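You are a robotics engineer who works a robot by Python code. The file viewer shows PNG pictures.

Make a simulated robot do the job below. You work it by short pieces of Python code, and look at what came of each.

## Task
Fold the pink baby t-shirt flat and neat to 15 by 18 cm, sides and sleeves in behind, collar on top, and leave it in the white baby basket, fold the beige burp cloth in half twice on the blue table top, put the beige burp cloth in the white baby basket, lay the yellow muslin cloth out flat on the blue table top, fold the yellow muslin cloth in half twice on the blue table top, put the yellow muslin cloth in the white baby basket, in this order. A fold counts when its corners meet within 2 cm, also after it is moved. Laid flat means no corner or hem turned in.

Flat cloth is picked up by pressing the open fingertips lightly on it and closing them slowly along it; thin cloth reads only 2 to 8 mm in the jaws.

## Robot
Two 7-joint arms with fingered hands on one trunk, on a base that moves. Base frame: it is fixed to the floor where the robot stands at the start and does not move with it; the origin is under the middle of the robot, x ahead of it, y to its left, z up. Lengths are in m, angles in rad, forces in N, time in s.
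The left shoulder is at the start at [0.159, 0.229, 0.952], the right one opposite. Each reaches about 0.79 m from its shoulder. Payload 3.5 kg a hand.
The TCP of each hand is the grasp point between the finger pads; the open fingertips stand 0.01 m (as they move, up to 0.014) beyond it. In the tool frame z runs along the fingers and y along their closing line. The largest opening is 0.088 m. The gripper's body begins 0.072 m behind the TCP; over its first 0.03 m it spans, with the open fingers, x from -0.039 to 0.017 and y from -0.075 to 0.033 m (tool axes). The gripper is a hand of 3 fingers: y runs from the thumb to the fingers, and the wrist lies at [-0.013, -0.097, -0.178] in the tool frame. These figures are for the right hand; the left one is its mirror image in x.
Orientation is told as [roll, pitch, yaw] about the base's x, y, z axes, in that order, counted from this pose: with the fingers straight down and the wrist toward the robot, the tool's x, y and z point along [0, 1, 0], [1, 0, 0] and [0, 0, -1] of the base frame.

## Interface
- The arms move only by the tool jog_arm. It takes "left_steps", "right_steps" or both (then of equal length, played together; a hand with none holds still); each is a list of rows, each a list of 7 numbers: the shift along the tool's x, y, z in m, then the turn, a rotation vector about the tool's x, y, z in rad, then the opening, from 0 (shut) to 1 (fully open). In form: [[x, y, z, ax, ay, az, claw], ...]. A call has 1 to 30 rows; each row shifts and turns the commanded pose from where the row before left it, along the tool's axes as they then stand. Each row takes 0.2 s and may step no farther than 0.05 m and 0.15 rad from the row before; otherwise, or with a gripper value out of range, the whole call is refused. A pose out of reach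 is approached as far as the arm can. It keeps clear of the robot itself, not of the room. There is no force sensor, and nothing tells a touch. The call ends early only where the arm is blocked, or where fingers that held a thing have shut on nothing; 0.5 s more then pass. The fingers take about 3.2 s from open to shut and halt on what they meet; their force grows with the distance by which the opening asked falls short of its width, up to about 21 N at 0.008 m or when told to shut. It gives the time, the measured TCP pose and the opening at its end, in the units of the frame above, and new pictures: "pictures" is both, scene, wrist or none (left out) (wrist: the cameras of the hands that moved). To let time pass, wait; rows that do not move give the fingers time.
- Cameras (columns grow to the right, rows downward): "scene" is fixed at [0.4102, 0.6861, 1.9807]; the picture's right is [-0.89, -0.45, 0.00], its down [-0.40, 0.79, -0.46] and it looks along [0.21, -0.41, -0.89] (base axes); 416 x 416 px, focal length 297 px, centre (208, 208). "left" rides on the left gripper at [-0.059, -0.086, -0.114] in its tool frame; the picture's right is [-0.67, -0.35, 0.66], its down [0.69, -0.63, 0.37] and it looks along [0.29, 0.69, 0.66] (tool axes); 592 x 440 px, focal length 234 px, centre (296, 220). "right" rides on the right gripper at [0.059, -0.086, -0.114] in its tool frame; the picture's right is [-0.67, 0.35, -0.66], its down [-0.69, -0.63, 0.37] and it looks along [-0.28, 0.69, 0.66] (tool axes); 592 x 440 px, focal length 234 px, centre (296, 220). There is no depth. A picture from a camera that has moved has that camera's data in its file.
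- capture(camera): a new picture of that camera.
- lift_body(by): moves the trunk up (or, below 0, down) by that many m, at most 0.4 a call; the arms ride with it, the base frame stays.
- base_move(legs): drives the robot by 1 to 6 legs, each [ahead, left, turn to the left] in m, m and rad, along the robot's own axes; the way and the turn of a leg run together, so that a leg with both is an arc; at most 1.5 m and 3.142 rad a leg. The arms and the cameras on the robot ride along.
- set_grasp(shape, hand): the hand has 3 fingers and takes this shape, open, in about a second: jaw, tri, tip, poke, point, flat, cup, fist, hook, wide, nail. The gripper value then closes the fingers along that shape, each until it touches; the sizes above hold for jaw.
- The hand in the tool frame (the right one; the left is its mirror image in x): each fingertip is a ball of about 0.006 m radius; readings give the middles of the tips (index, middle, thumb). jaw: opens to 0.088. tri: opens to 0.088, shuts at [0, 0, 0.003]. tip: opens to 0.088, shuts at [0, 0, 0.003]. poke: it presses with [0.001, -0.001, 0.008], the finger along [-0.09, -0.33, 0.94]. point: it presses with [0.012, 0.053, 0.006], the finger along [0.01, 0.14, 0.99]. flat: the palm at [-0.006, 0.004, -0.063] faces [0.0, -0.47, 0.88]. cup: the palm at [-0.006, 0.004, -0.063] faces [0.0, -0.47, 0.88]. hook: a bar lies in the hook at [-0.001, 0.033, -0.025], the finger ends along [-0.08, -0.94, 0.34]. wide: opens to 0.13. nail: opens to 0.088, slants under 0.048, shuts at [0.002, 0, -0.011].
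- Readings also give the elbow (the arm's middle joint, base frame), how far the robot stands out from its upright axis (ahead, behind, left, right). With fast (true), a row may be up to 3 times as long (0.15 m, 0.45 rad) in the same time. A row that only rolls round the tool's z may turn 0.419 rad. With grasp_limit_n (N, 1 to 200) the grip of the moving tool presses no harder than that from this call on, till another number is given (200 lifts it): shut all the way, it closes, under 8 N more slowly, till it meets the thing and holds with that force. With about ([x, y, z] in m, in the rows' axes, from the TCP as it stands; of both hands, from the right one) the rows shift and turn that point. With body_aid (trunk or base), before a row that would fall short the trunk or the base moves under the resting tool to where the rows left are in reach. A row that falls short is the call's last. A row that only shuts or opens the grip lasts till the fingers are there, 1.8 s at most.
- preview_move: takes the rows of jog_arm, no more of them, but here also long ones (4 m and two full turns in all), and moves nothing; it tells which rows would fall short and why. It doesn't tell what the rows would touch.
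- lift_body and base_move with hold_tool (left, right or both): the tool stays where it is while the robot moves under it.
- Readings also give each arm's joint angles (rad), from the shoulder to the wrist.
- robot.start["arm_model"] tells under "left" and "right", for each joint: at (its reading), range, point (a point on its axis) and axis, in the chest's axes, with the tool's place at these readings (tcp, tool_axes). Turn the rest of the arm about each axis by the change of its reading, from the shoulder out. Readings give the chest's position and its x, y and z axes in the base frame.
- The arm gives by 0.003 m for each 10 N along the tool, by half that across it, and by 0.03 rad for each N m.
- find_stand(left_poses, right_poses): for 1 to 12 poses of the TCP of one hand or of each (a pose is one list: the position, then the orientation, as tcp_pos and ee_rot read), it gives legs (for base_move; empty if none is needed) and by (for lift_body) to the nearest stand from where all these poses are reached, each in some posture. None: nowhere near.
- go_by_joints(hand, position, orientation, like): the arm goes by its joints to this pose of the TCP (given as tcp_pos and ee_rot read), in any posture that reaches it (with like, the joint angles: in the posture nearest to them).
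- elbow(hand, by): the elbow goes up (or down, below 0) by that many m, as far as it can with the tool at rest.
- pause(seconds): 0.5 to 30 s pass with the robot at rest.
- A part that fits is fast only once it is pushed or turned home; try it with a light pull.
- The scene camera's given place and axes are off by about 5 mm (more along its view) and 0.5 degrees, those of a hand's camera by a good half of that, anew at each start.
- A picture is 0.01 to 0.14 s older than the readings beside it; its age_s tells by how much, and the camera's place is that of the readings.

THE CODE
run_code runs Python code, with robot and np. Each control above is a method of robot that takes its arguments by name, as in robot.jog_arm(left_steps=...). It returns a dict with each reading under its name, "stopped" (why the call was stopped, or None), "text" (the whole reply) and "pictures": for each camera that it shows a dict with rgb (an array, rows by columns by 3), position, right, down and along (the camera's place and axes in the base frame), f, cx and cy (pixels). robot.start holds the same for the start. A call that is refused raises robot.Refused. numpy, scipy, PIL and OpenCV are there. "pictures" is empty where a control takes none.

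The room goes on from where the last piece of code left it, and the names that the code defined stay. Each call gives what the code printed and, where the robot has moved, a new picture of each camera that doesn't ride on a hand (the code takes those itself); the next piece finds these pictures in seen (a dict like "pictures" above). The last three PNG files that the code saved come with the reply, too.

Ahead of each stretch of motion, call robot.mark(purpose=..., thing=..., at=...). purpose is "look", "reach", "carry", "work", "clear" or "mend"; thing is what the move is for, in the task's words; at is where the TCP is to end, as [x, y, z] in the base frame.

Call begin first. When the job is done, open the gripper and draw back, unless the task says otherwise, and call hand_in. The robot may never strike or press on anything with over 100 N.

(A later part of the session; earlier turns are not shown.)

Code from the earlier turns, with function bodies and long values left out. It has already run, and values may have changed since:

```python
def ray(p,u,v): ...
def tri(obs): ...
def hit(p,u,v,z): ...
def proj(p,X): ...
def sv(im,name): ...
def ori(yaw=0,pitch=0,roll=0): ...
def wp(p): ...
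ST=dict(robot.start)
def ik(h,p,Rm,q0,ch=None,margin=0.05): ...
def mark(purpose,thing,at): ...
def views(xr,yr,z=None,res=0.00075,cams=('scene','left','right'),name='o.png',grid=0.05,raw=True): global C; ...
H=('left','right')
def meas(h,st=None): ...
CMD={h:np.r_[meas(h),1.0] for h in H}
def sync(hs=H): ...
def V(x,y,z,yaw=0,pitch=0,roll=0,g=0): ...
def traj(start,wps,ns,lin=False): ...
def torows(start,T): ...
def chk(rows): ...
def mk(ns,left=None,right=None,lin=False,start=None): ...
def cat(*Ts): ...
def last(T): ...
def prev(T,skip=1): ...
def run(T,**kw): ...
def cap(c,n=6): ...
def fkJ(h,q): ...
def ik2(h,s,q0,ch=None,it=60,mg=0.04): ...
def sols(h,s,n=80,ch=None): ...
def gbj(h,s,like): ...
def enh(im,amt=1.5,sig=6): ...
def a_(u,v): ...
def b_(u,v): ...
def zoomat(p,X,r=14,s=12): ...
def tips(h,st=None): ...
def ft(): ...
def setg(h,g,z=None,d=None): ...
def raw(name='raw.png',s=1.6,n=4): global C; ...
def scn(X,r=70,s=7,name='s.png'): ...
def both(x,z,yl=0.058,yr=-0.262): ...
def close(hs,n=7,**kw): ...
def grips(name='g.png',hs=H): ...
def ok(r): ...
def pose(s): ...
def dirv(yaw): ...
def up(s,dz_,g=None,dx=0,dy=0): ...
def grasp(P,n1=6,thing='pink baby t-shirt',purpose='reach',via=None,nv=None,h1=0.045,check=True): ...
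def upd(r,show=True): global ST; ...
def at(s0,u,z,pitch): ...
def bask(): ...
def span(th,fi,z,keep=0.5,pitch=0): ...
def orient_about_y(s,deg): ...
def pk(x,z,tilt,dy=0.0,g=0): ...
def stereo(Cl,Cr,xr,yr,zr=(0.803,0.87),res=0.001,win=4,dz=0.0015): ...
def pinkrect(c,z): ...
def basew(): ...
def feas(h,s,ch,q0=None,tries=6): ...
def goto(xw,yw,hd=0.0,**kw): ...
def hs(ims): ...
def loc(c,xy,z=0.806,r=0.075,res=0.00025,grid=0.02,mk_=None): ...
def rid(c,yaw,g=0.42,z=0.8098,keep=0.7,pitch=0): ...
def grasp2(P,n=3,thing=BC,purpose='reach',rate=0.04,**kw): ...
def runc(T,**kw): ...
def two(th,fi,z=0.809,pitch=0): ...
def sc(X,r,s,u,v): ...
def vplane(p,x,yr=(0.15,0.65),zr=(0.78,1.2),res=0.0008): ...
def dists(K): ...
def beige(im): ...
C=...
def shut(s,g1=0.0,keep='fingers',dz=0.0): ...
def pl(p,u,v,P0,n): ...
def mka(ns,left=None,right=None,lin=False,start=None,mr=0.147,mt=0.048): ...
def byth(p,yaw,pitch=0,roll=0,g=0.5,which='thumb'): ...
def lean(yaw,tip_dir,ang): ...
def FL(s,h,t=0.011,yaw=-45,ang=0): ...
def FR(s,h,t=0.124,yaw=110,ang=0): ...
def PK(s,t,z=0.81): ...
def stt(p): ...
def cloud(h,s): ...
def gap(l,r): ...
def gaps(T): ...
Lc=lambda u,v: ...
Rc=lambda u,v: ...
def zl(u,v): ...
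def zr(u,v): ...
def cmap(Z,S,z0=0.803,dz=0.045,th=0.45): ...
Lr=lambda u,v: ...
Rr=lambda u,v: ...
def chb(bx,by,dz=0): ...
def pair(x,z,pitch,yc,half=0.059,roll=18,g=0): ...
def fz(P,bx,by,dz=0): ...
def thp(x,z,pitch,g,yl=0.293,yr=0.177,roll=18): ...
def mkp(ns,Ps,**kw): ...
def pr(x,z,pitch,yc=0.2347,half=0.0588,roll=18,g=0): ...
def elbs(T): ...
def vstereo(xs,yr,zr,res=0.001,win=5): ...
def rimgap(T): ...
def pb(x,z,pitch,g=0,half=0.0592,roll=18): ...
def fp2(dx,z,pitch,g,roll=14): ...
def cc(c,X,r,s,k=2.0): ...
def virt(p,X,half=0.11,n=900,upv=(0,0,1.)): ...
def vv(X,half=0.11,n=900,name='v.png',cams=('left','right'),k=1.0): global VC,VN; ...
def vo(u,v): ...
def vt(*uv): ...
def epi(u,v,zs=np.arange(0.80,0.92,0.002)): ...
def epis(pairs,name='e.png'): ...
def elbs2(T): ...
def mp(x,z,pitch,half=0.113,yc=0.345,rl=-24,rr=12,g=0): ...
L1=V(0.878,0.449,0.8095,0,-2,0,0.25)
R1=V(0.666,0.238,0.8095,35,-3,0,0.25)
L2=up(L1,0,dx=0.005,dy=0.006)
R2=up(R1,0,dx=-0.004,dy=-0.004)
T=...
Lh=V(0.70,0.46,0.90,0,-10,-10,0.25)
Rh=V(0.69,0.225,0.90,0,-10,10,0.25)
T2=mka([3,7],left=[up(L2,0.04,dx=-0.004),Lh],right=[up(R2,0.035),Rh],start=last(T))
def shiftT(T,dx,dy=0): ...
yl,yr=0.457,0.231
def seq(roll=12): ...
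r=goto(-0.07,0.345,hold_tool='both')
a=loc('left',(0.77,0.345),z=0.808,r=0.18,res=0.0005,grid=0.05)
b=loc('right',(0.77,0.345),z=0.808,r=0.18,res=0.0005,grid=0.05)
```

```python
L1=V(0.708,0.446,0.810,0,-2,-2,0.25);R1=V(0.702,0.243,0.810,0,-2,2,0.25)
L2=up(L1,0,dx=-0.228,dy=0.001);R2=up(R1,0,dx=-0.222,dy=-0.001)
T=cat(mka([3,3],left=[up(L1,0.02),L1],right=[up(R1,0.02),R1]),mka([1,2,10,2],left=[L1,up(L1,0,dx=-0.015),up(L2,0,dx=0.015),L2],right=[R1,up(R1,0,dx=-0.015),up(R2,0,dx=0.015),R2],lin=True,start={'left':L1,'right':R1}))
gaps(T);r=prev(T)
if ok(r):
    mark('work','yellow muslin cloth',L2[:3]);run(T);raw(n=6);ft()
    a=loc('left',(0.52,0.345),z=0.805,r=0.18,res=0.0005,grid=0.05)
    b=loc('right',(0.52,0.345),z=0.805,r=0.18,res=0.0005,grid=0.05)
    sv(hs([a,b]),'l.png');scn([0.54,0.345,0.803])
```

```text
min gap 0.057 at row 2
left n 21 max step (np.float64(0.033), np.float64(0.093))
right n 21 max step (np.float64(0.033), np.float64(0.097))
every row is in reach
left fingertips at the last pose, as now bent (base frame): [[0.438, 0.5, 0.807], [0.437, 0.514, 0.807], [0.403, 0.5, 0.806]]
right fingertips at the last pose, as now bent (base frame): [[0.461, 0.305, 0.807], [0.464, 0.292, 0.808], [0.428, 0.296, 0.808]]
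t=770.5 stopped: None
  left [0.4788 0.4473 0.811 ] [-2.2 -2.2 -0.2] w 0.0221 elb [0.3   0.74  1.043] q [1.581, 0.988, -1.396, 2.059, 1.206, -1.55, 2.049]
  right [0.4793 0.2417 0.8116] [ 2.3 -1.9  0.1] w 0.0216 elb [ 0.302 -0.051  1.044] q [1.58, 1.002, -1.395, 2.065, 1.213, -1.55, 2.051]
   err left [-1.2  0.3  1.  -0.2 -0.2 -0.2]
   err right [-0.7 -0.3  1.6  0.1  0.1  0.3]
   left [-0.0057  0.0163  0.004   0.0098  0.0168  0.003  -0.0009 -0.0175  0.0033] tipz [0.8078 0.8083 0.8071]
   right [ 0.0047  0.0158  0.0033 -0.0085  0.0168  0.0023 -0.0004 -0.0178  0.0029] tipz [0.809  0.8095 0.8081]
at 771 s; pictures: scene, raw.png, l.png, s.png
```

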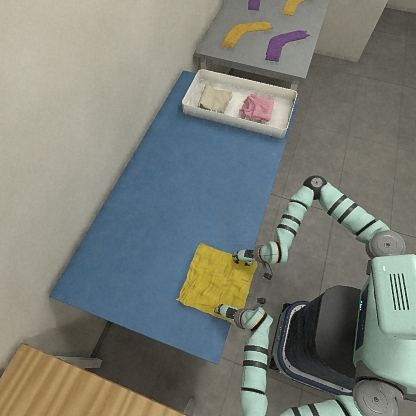

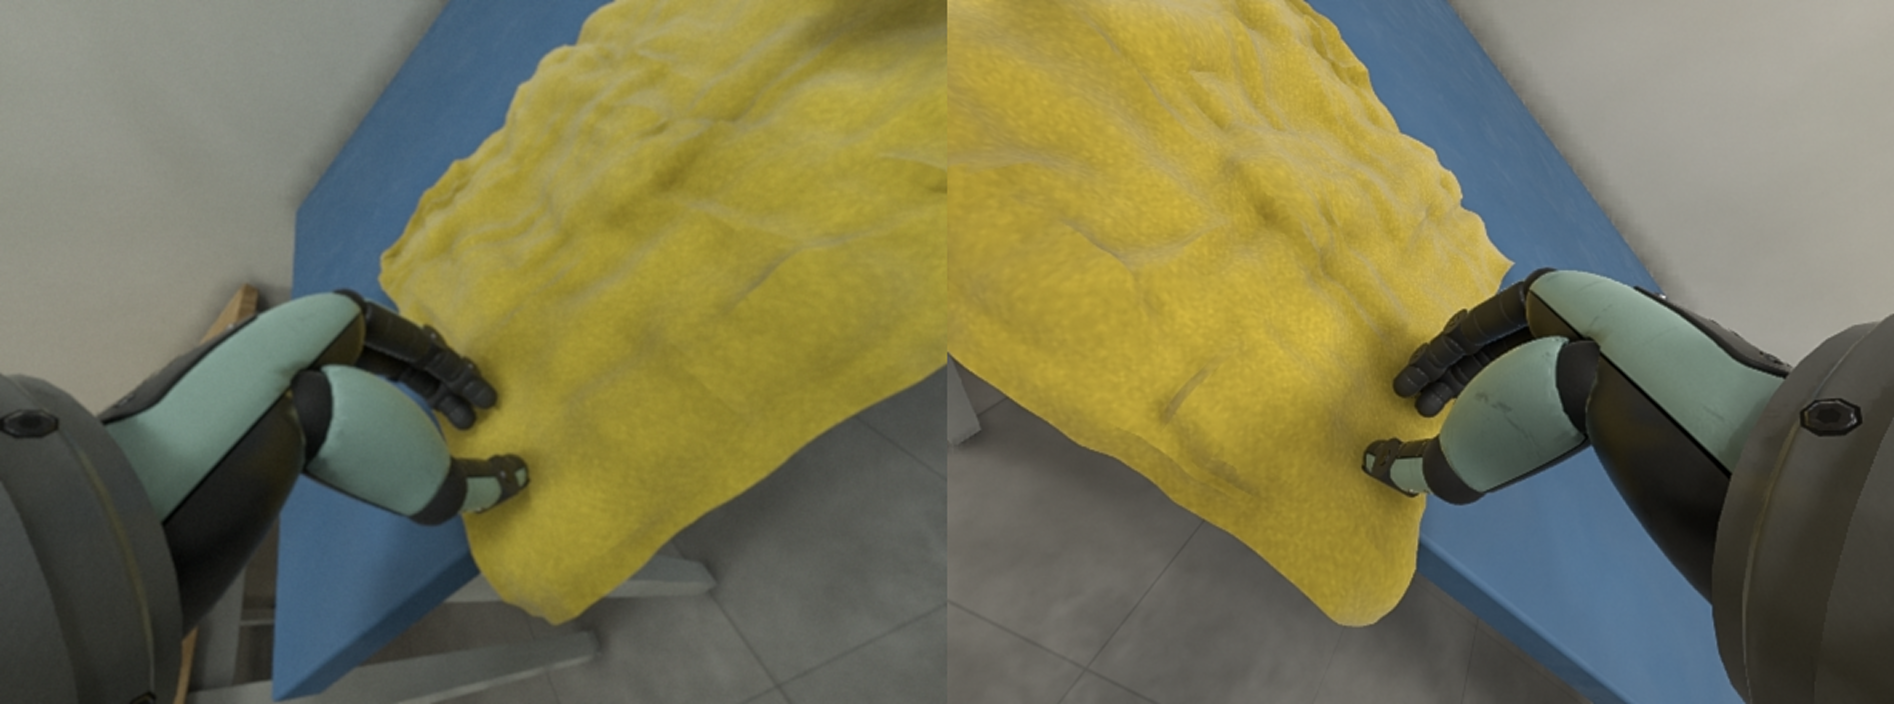

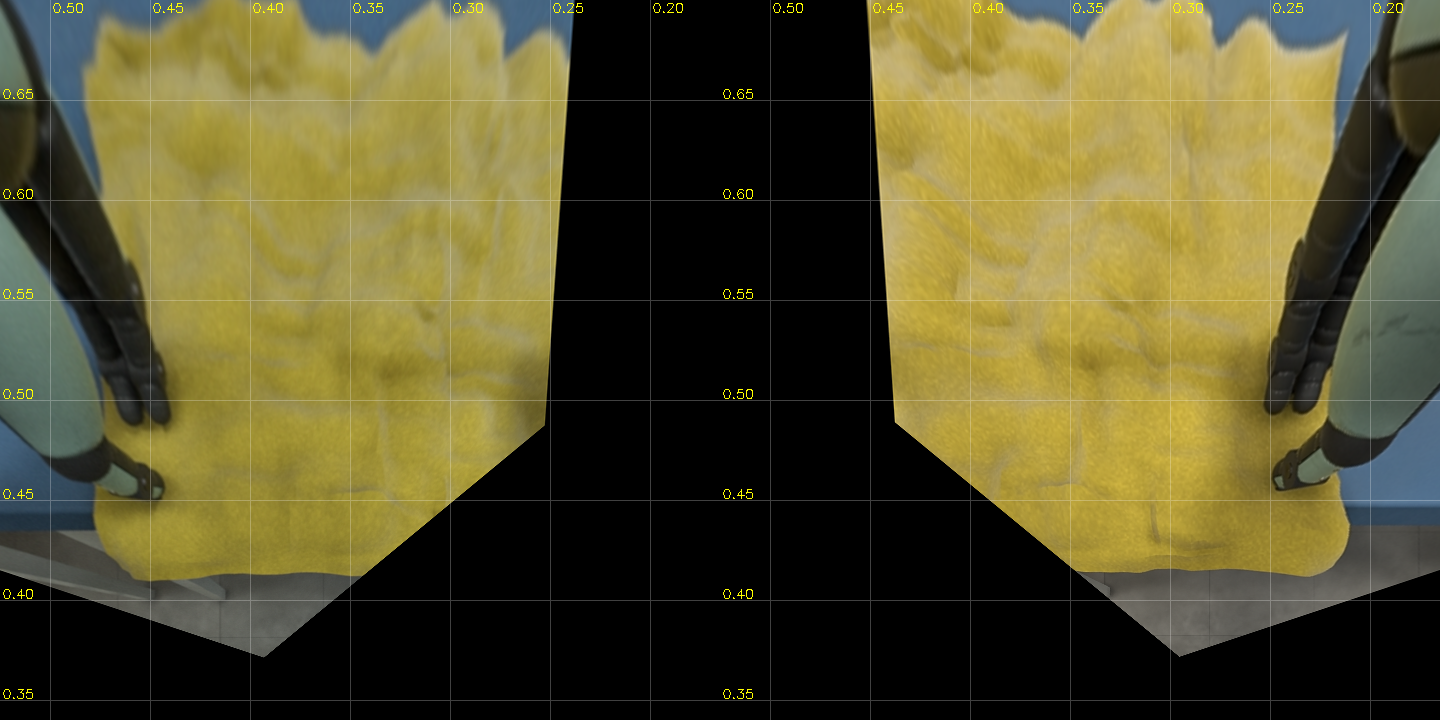

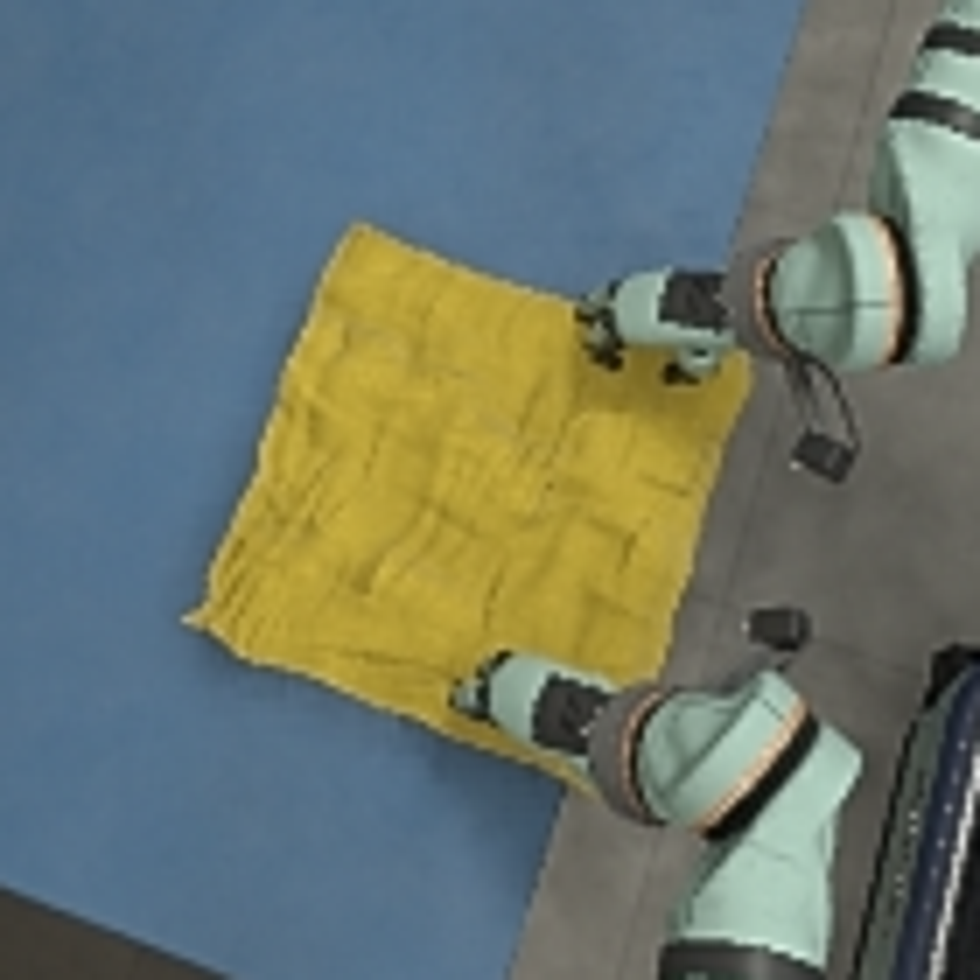

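```python
print(hit(C['scene'],165,405,0.8),hit(C['scene'],25,344,0.8))
yl,yr,ro=0.457,0.232,10
A=dict(left=up(CMD['left'],0.03,g=0.3,dx=-0.004),right=up(CMD['right'],0.03,g=0.3,dx=-0.004))
P=[A,thp(0.395,0.832,-40,.55,yl,yr,ro),thp(0.390,0.778,-60,.62,yl,yr,ro)]
T=mkp([2,6,4],P)
gaps(T);elbs2(T);r=prev(T)
for i in range(len(T['left'])):
    s=T['left'][i];Rm=ori(*s[3:6]);o=0.006+0.044*s[6]
    print((s[:3]+Rm@[0,-o,0.003]).round(3),(s[:3]+Rm@[0,o,0.003]).round(3))
```

```text
[0.5833 0.7971 0.8   ] [1.1339 0.7995 0.8   ]
min gap 0.059 at row 0
{'left': ([0.08, 0.76, 0.8], 0.0003, [0.35, 0.71, -0.88, 2.26, -0.82, -1.19, 1.91]), 'right': ([0.02, -0.03, 0.77], 0.0003, [0.16, 0.53, -0.67, 2.26, -0.94, -0.89, 1.68])}
left n 13 max step (np.float64(0.016), np.float64(0.129))
right n 13 max step (np.float64(0.016), np.float64(0.129))
every row is in reach
left fingertips at the last pose, as now bent (base frame): [[0.356, 0.499, 0.821], [0.356, 0.513, 0.82], [0.338, 0.502, 0.791]]
right fingertips at the last pose, as now bent (base frame): [[0.382, 0.286, 0.821], [0.385, 0.272, 0.821], [0.366, 0.278, 0.792]]
[0.461 0.447 0.82 ] [0.497 0.447 0.822]
[0.457 0.447 0.836] [0.495 0.447 0.838]
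[0.451 0.447 0.839] [0.492 0.447 0.842]
[0.441 0.449 0.841] [0.485 0.449 0.847]
[0.43  0.451 0.841] [0.477 0.451 0.852]
[0.419 0.453 0.839] [0.467 0.453 0.857]
[0.408 0.455 0.837] [0.457 0.455 0.862]
[0.4   0.456 0.834] [0.448 0.456 0.867]
[0.395 0.457 0.832] [0.442 0.457 0.87 ]
[0.393 0.457 0.822] [0.436 0.457 0.867]
[0.391 0.457 0.803] [0.43  0.457 0.854]
[0.391 0.457 0.786] [0.426 0.457 0.841]
[0.39  0.457 0.778] [0.424 0.457 0.835]
at 771 s; pictures: scene
```

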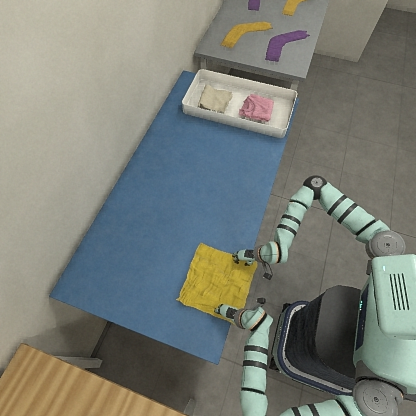

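```python
mark('reach','yellow muslin cloth',T['left'][-1][:3]);run(T);raw(n=6);ft()
vv(np.array([0.43,0.345,0.80]),half=0.16,n=900)
scn([0.50,0.345,0.803],r=55,s=8)
```

```text
t=773.5 stopped: None
  left [0.4035 0.4579 0.8082] [-10.3 -60.2   0.6] w 0.0544 elb [0.247 0.764 0.92 ] q [1.122, 0.922, -1.728, 2.285, -0.25, -2.112, 2.679]
  right [0.4034 0.2314 0.8082] [ 10.2 -59.8  -0.3] w 0.0548 elb [ 0.225 -0.084  0.901] q [0.99, 0.942, -1.588, 2.295, -0.363, -1.972, 2.538]
   err left [-1.1  0.5  0.1  0.6 -0.2 -0.3]
   err right [-1.2 -0.1  0.1 -0.3  0.2  0.2]
   left [-0.0047  0.0326  0.0041  0.0093  0.0332  0.0031 -0.0005 -0.0331  0.003 ] tipz [0.8349 0.8347 0.7781]
   right [ 0.0046  0.0327  0.0045 -0.009   0.0329  0.0027  0.0004 -0.0333  0.0031] tipz [0.8346 0.8345 0.7779]
at 774 s; pictures: scene, raw.png, v.png, s.png
```

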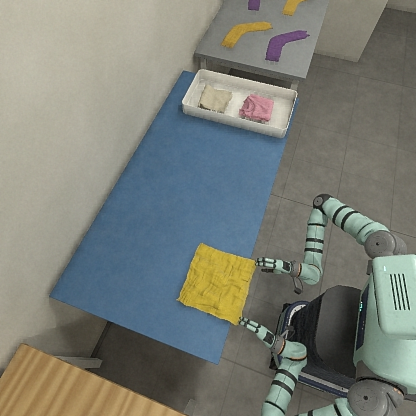

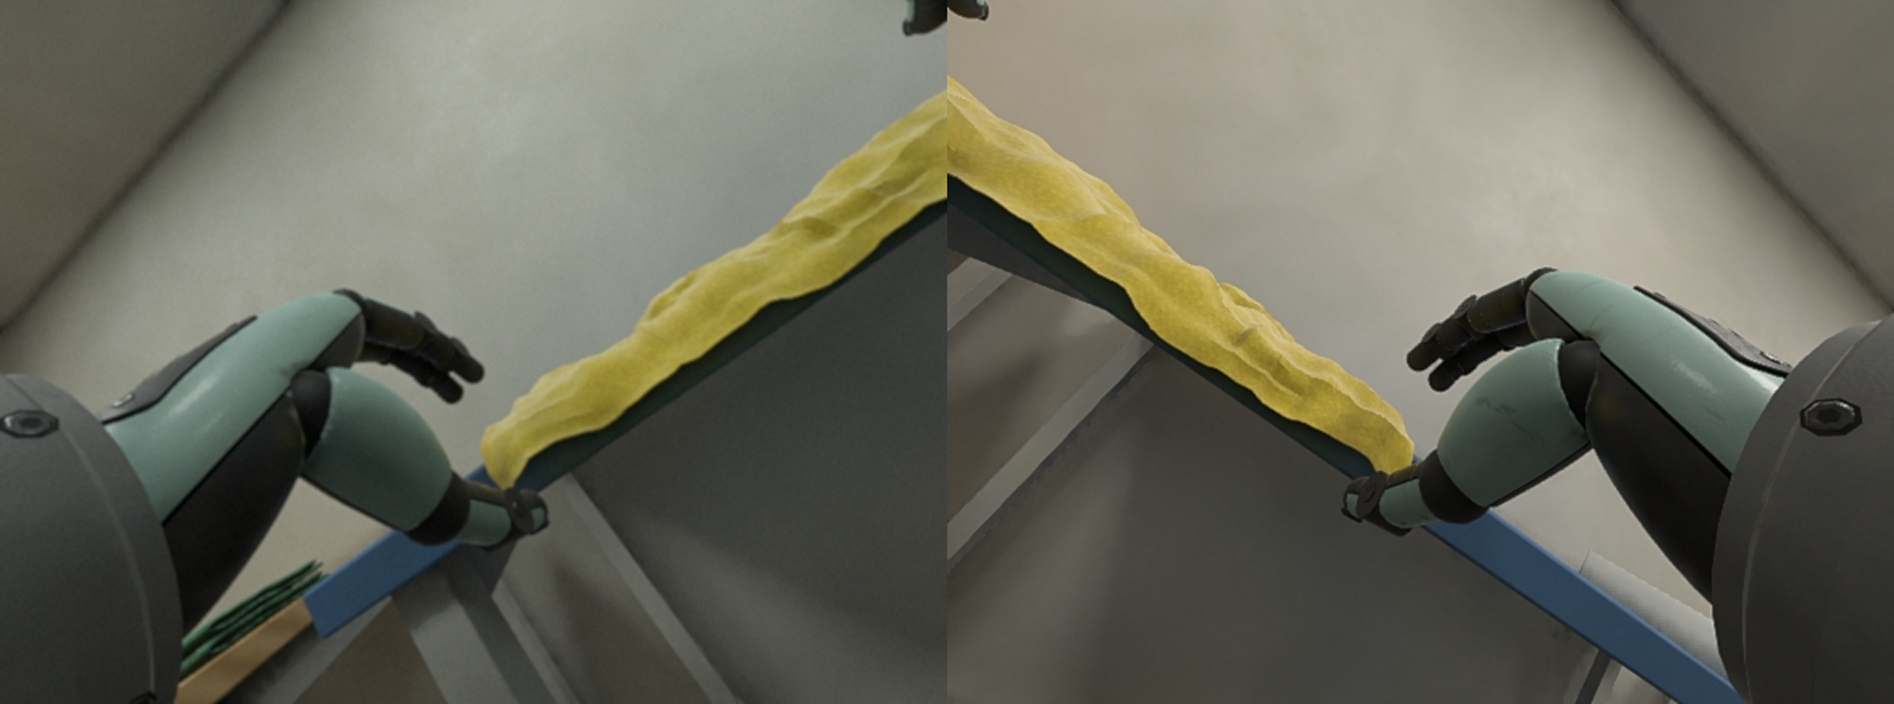

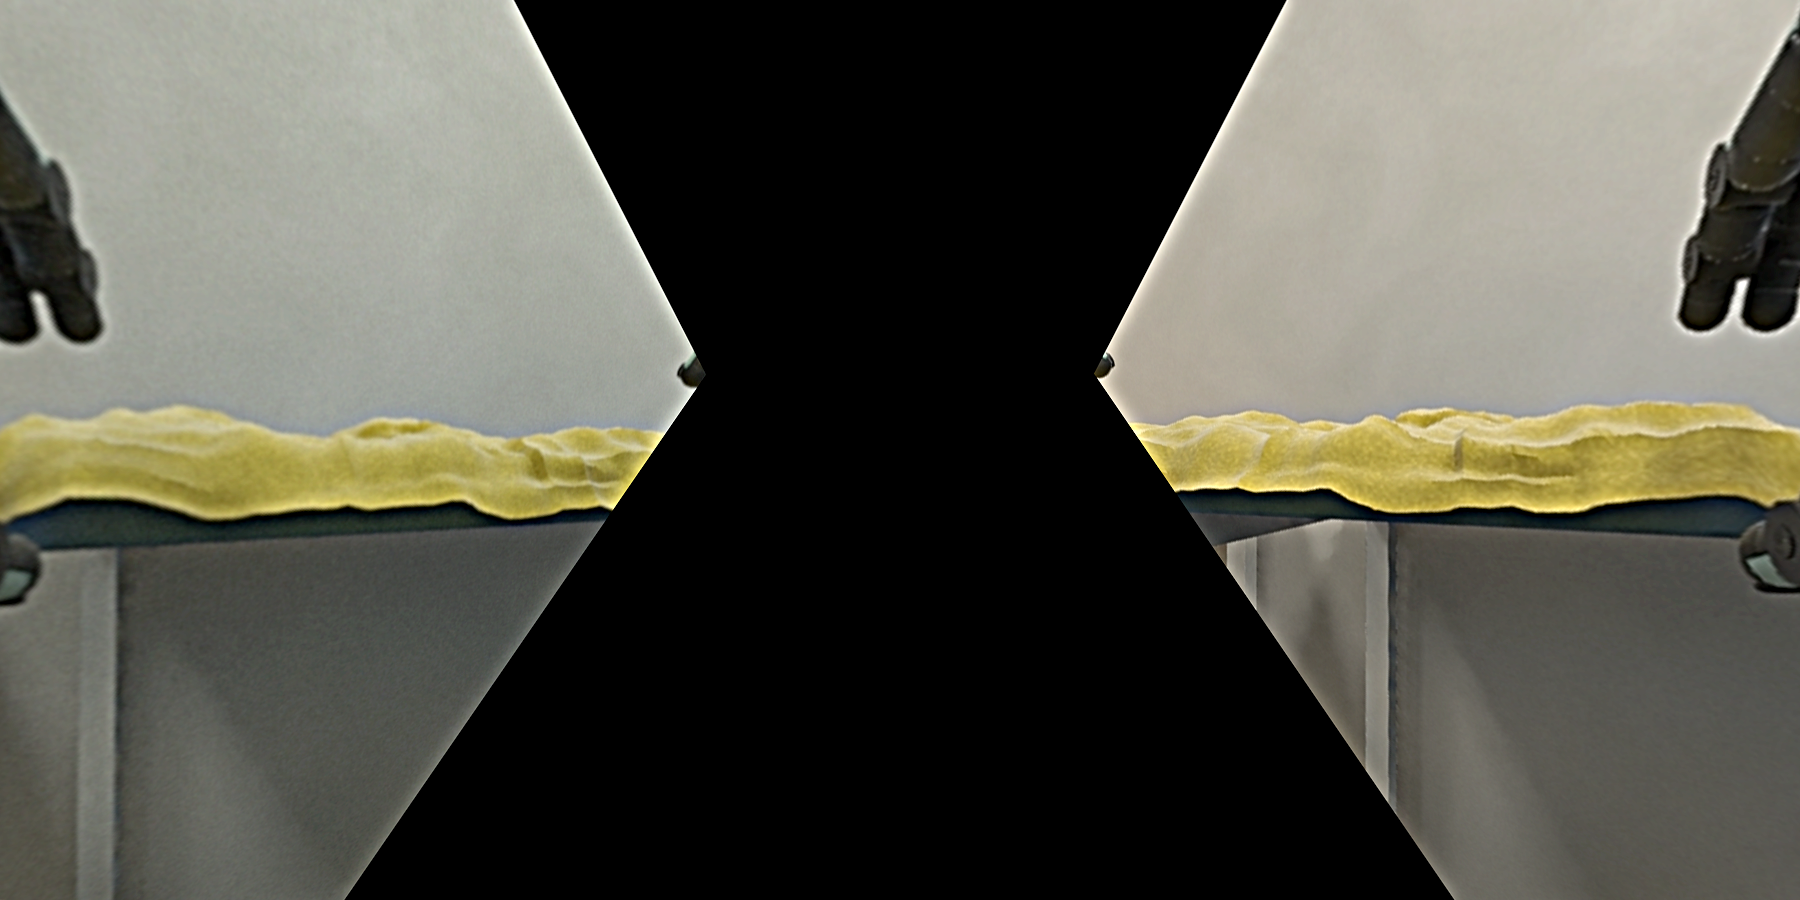

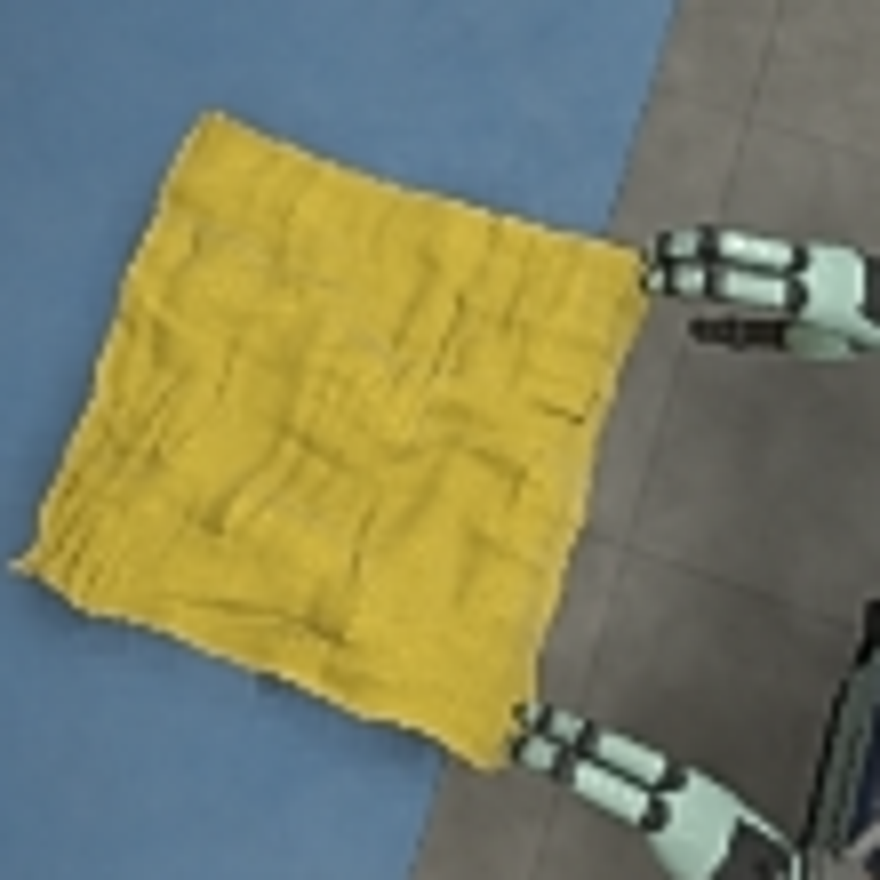

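```python
def atx(o,x):
    p,u,v=o;d=ray(p,u,v);return (p['position']+d*(x-p['position'][0])/d[0]).round(4)
print(C['left']['position'],C['right']['position'])
for uv in [(505,486),(530,460),(560,440),(605,427),(485,440)]: print('L',uv,atx(Lr(*uv),0.42))
for uv in [(1385,472),(1365,450),(1335,425),(1290,420),(1413,445)]: print('R',uv,atx(Rr(*uv),0.42))
print('edge',atx(Lr(305,598),0.444),atx(Lr(322,637),0.444),atx(Rr(1600,590),0.446),atx(Rr(1600,615),0.446))
a=virt(C['left'],np.array([0.42,0.455,0.795]),0.05,800);b=virt(C['right'],np.array([0.42,0.234,0.795]),0.05,800)
sv(hs([a['rgb'],b['rgb']]),'v.png')
```

```text
[0.2547 0.4185 0.7948] [0.2545 0.2701 0.7962]
L (505, 486) [0.42   0.4717 0.7827]
L (530, 460) [0.42   0.4559 0.7855]
L (560, 440) [0.42   0.4402 0.7852]
L (605, 427) [0.42   0.422  0.7793]
L (485, 440) [0.42   0.4676 0.8036]
R (1385, 472) [0.42   0.2228 0.7866]
R (1365, 450) [0.42   0.2358 0.7893]
R (1335, 425) [0.42   0.2527 0.7905]
R (1290, 420) [0.42   0.269  0.7818]
R (1413, 445) [0.42   0.2191 0.803 ]
edge [0.444  0.6155 0.793 ] [0.444  0.6163 0.7706] [0.446  0.0684 0.8002] [0.446  0.0611 0.7888]
at 774 s; pictures: v.png
```

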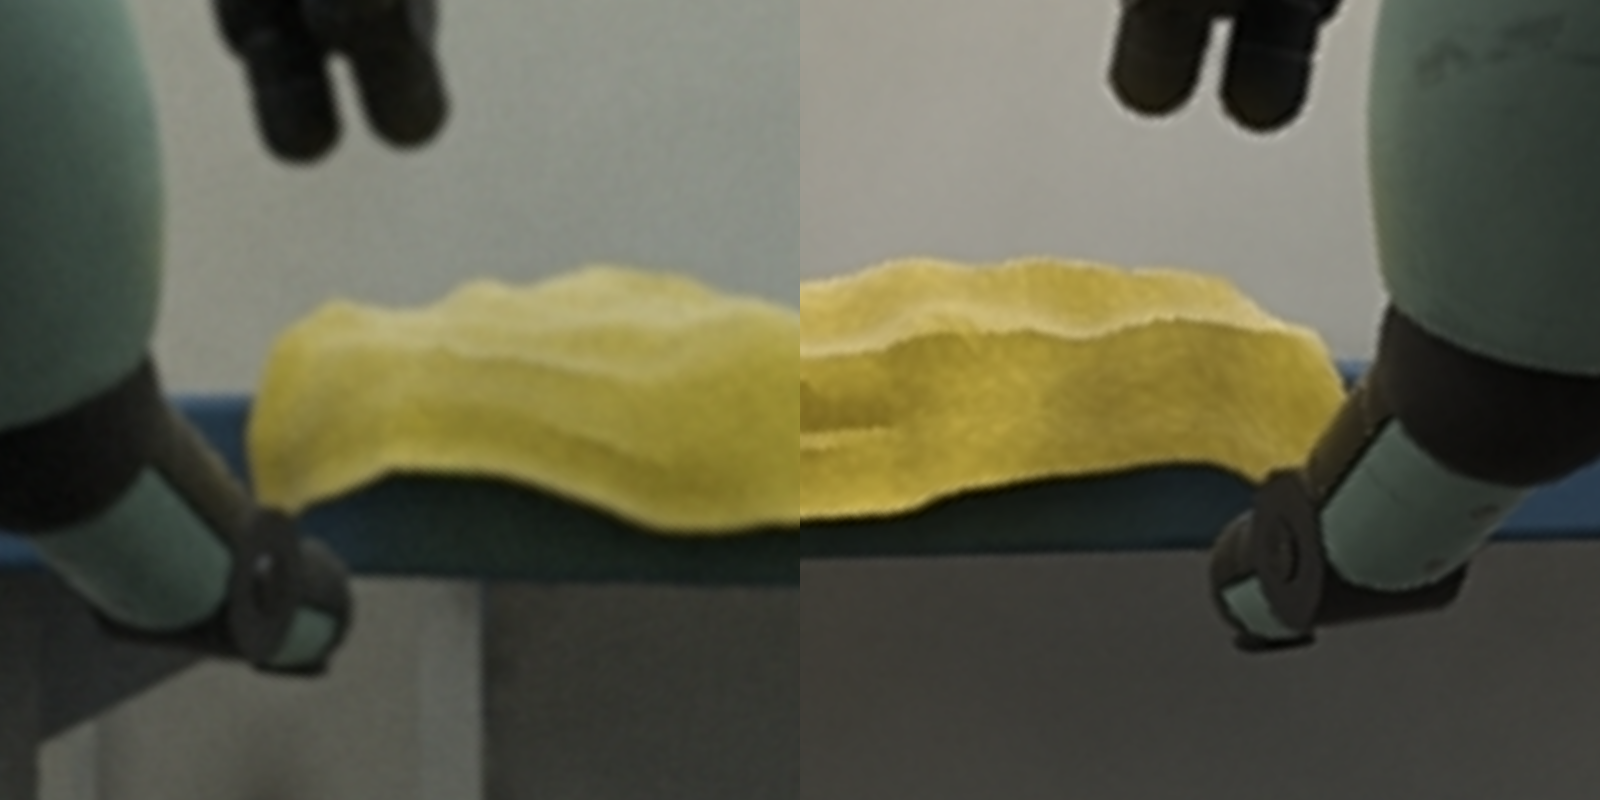

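```python
yl,yr,ro=0.455,0.234,10
T1=mkp([2,3],[thp(0.402,0.771,-62,.62,yl,yr,ro),thp(0.433,0.771,-62,.62,yl,yr,ro)])
T2=mkp([5,4,3,2],[thp(0.434,0.798,-61,.35,yl,yr,ro),thp(0.434,0.808,-59,.13,yl,yr,ro),thp(0.434,0.812,-58,0,yl,yr,ro),thp(0.434,0.812,-58,0,yl,yr,ro)],lin=True,start=last(T1))
T=cat(T1,T2);gaps(T);r=prev(T)
if ok(r):
    mark('reach','yellow muslin cloth',T['left'][-1][:3]);runc(T);raw(n=6);ft()
    a=virt(C['left'],np.array([0.43,0.455,0.81]),0.05,800);b=virt(C['right'],np.array([0.43,0.234,0.81]),0.05,800)
    sv(hs([a['rgb'],b['rgb']]),'v.png');scn([0.52,0.345,0.803],r=55,s=8)
```

```text
min gap 0.109 at row 1
left n 19 max step (np.float64(0.013), np.float64(0.017))
right n 19 max step (np.float64(0.013), np.float64(0.017))
every row is in reach
left fingertips at the last pose, as now bent (base frame): [[0.396, 0.502, 0.845], [0.395, 0.516, 0.844], [0.36, 0.503, 0.789]]
right fingertips at the last pose, as now bent (base frame): [[0.421, 0.292, 0.846], [0.424, 0.279, 0.845], [0.387, 0.283, 0.789]]
t=777.8 stopped: None
  left [0.4342 0.4557 0.8185] [-10.2 -58.4  -0.1] w 0.0 elb [0.249 0.767 0.932] q [1.143, 0.951, -1.63, 2.258, -0.229, -1.948, 2.595]
  right [0.4339 0.2336 0.8195] [ 10.2 -57.9  -0.2] w 0.0 elb [ 0.241 -0.082  0.922] q [1.073, 0.962, -1.552, 2.274, -0.262, -1.897, 2.525]
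   err left [-0.9  0.2  0.1 -0.1 -0.4 -0.2]
   err right [-1.2  0.1  1.1 -0.2  0.1  0.2]
   left [-0.0045 -0.0003  0.0032  0.0081  0.0007  0.0036  0.0004 -0.0074  0.0042] tipz [0.817  0.8165 0.81  ]
   right [ 0.0041  0.0015  0.0029 -0.0109 -0.0003  0.0027 -0.0006 -0.0066  0.0033] tipz [0.8196 0.8168 0.8121]
at 778 s; pictures: scene, raw.png, v.png, s.png
```

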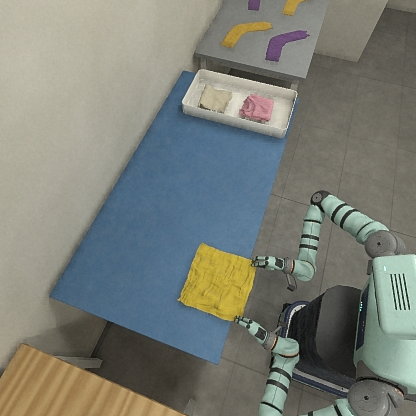

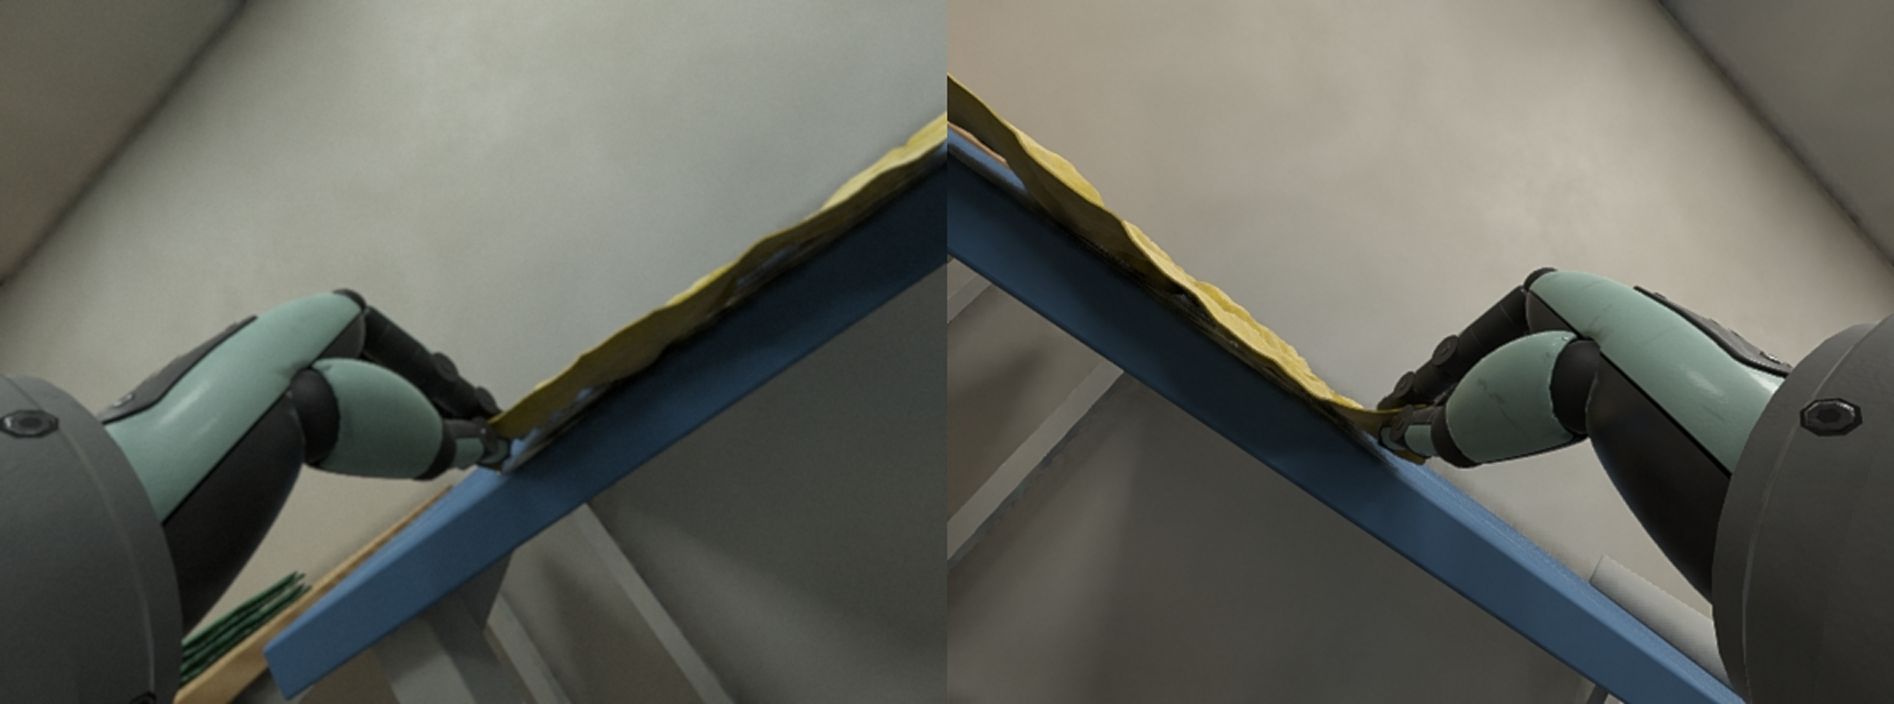

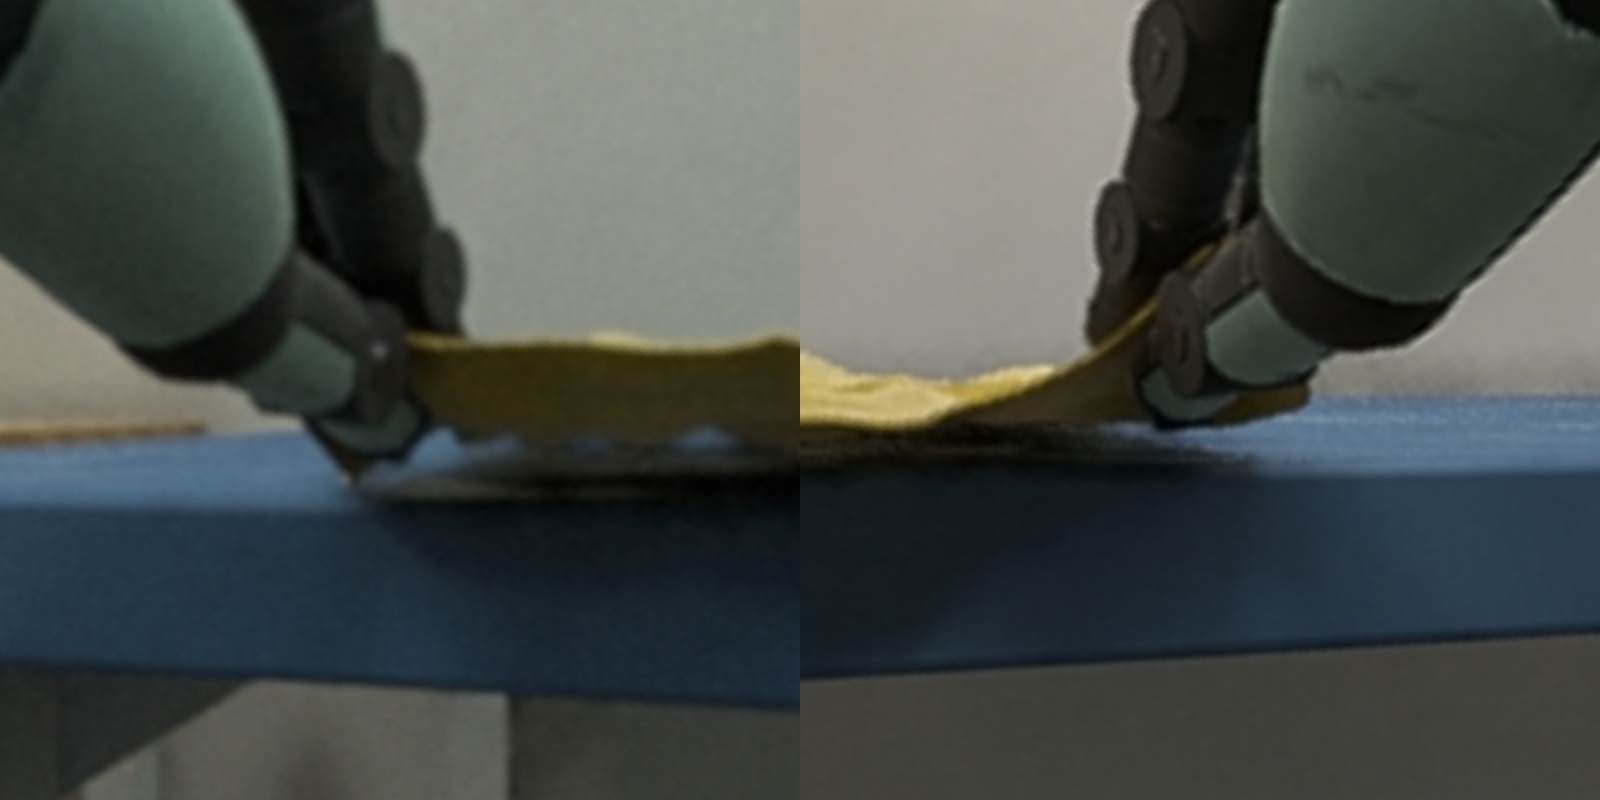

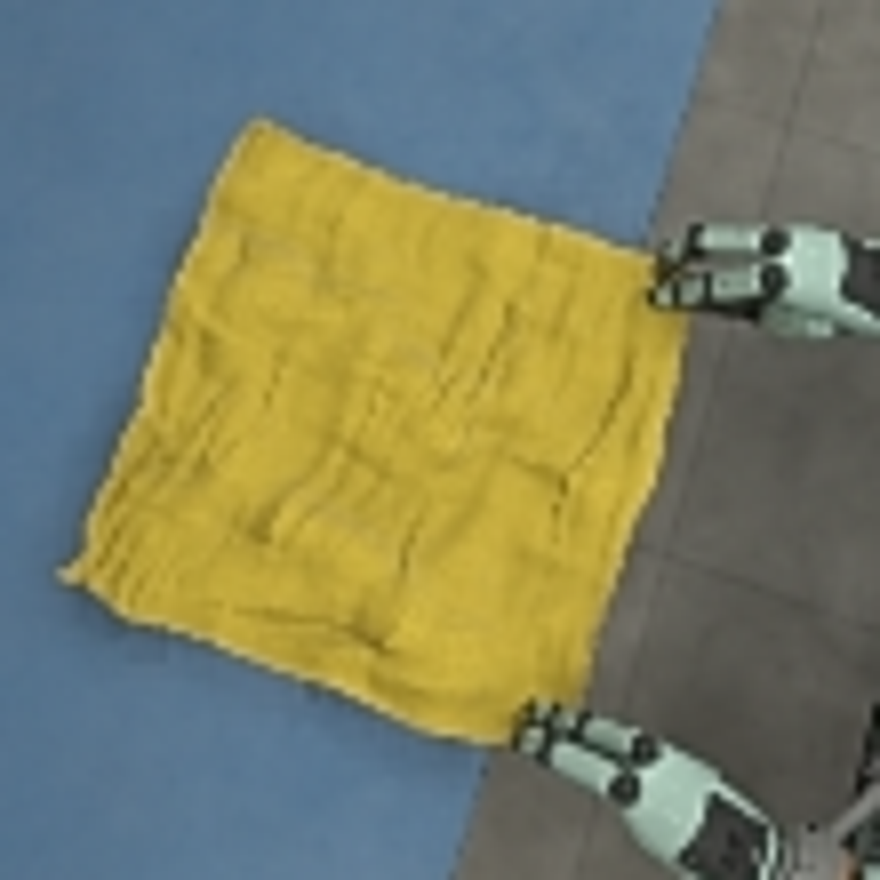

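```python
def fp(x,z,pitch,half=0.111,yc=0.344,roll=8,g=0,dxl=0.003): 
    return dict(left=V(x+dxl,yc+half,z,0,pitch,-roll,g),right=V(x-dxl,yc-half,z,0,pitch,roll,g))
P=[fp(0.458,0.856,-44,dxl=0.001),fp(0.497,0.899,-24,dxl=0.002),fp(0.54,0.918,-5,yc=0.343),fp(0.582,0.895,9,yc=0.342,dxl=0.004)]
T=mkp([4,4,4,4],P);gaps(T);elbs2(T);r=prev(T)
if ok(r):
    mark('work','yellow muslin cloth',[0.65,0.455,0.825]);run(T);raw(n=6);ft()
    scn([0.58,0.345,0.803],r=55,s=8)
```

```text
min gap 0.101 at row 3
{'left': ([0.25, 0.77, 0.94], 0.0003, [1.76, 0.88, -1.31, 1.42, 1.72, -1.39, 1.43]), 'right': ([0.24, -0.08, 0.93], 0.0003, [1.69, 0.91, -1.2, 1.48, 1.69, -1.47, 1.47])}
left n 16 max step (np.float64(0.016), np.float64(0.092))
right n 16 max step (np.float64(0.016), np.float64(0.092))
every row is in reach
left fingertips at the last pose, as now bent (base frame): [[0.525, 0.516, 0.893], [0.522, 0.53, 0.89], [0.519, 0.521, 0.893]]
right fingertips at the last pose, as now bent (base frame): [[0.544, 0.306, 0.893], [0.544, 0.29, 0.892], [0.539, 0.298, 0.893]]
t=781.8 stopped: None
  left [0.5848 0.4531 0.895 ] [-7.8  8.9 -0.1] w 0.0 elb [0.319 0.703 1.084] q [1.758, 0.902, -1.292, 1.464, 1.709, -1.41, 1.464]
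  right [0.5774 0.2312 0.8958] [8.2 9.1 0.1] w 0.0 elb [ 0.316 -0.024  1.068] q [1.677, 0.927, -1.176, 1.518, 1.688, -1.491, 1.496]
   err left [-1.2  0.1  0.  -0.1 -0.1  0.2]
   err right [-0.6  0.2  0.8  0.1  0.1  0.2]
   left [-0.0062 -0.0004  0.003   0.0105  0.0007  0.0043  0.0028 -0.0017  0.0025] tipz [0.893  0.8893 0.8924]
   right [ 0.0064  0.0005  0.0032 -0.0105 -0.0015  0.0034 -0.0001 -0.0038  0.0031] tipz [0.8935 0.8912 0.8934]
at 782 s; pictures: scene, raw.png, s.png
```

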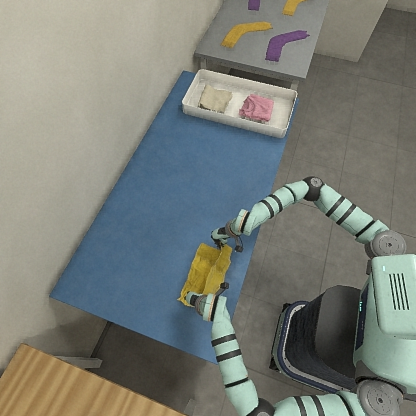

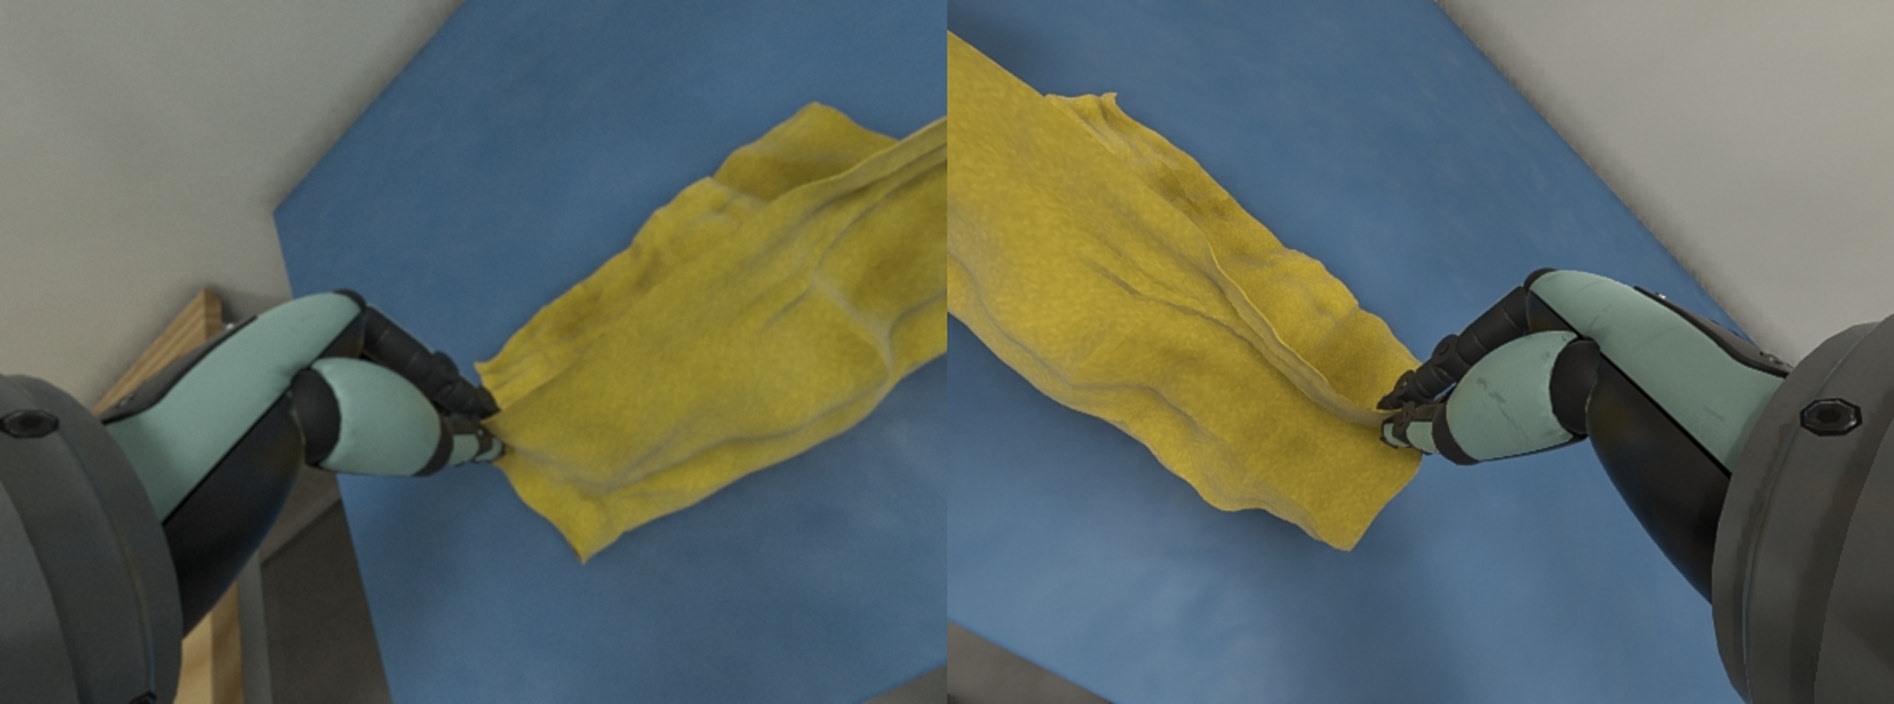

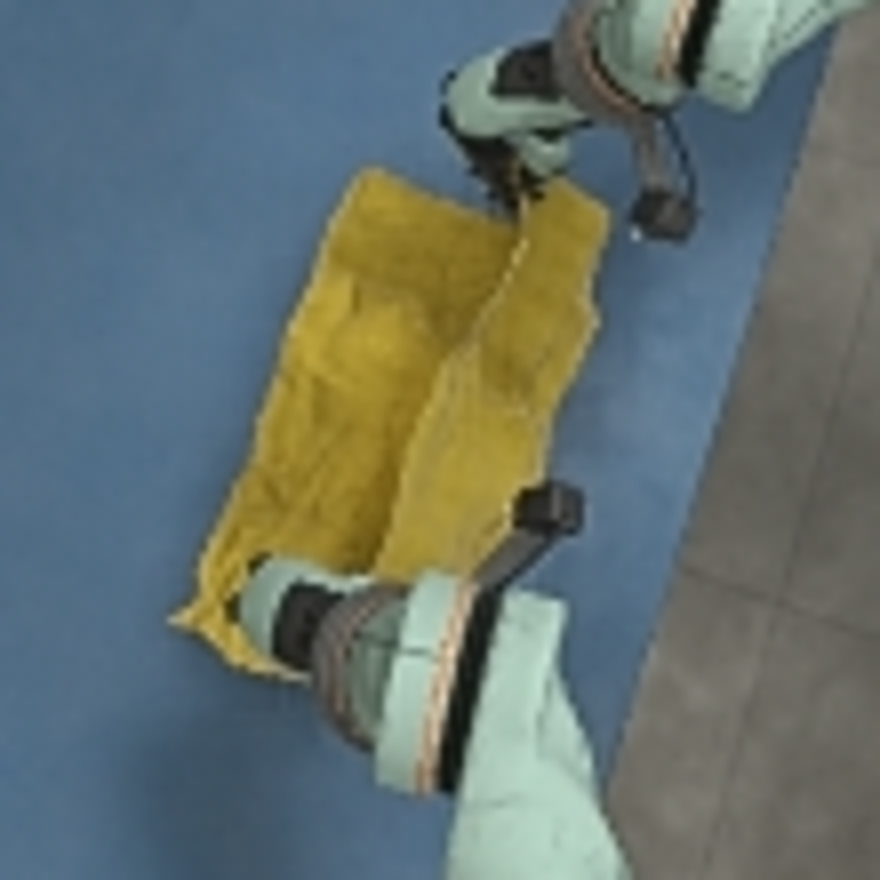

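```python
print(tri([Lr(475,363),Rr(1115,93)]))
print(hit(*Lr(815,102),0.807),hit(C['scene'],*(proj(C['scene'],np.array([0.58,0.345,0.803])).astype(int)-55+np.array([370,166])/8),0.807))
print('crease L',hit(*Lr(585,562),0.82),'R',hit(*Rr(1352,549),0.82))
a=loc('left',(0.6,0.345),z=0.808,r=0.16,res=0.0004,grid=0.05)
b=loc('right',(0.6,0.345),z=0.808,r=0.16,res=0.0004,grid=0.05)
sv(hs([a,b]),'l.png')
```

```text
(array([0.6662, 0.4646, 0.8188]), [0.0016, 0.0016])
[0.6617 0.2098 0.807 ] [0.6656 0.2193 0.807 ]
crease L [0.5306 0.4687 0.82  ] R [0.5381 0.1995 0.82  ]
at 782 s; pictures: l.png
```

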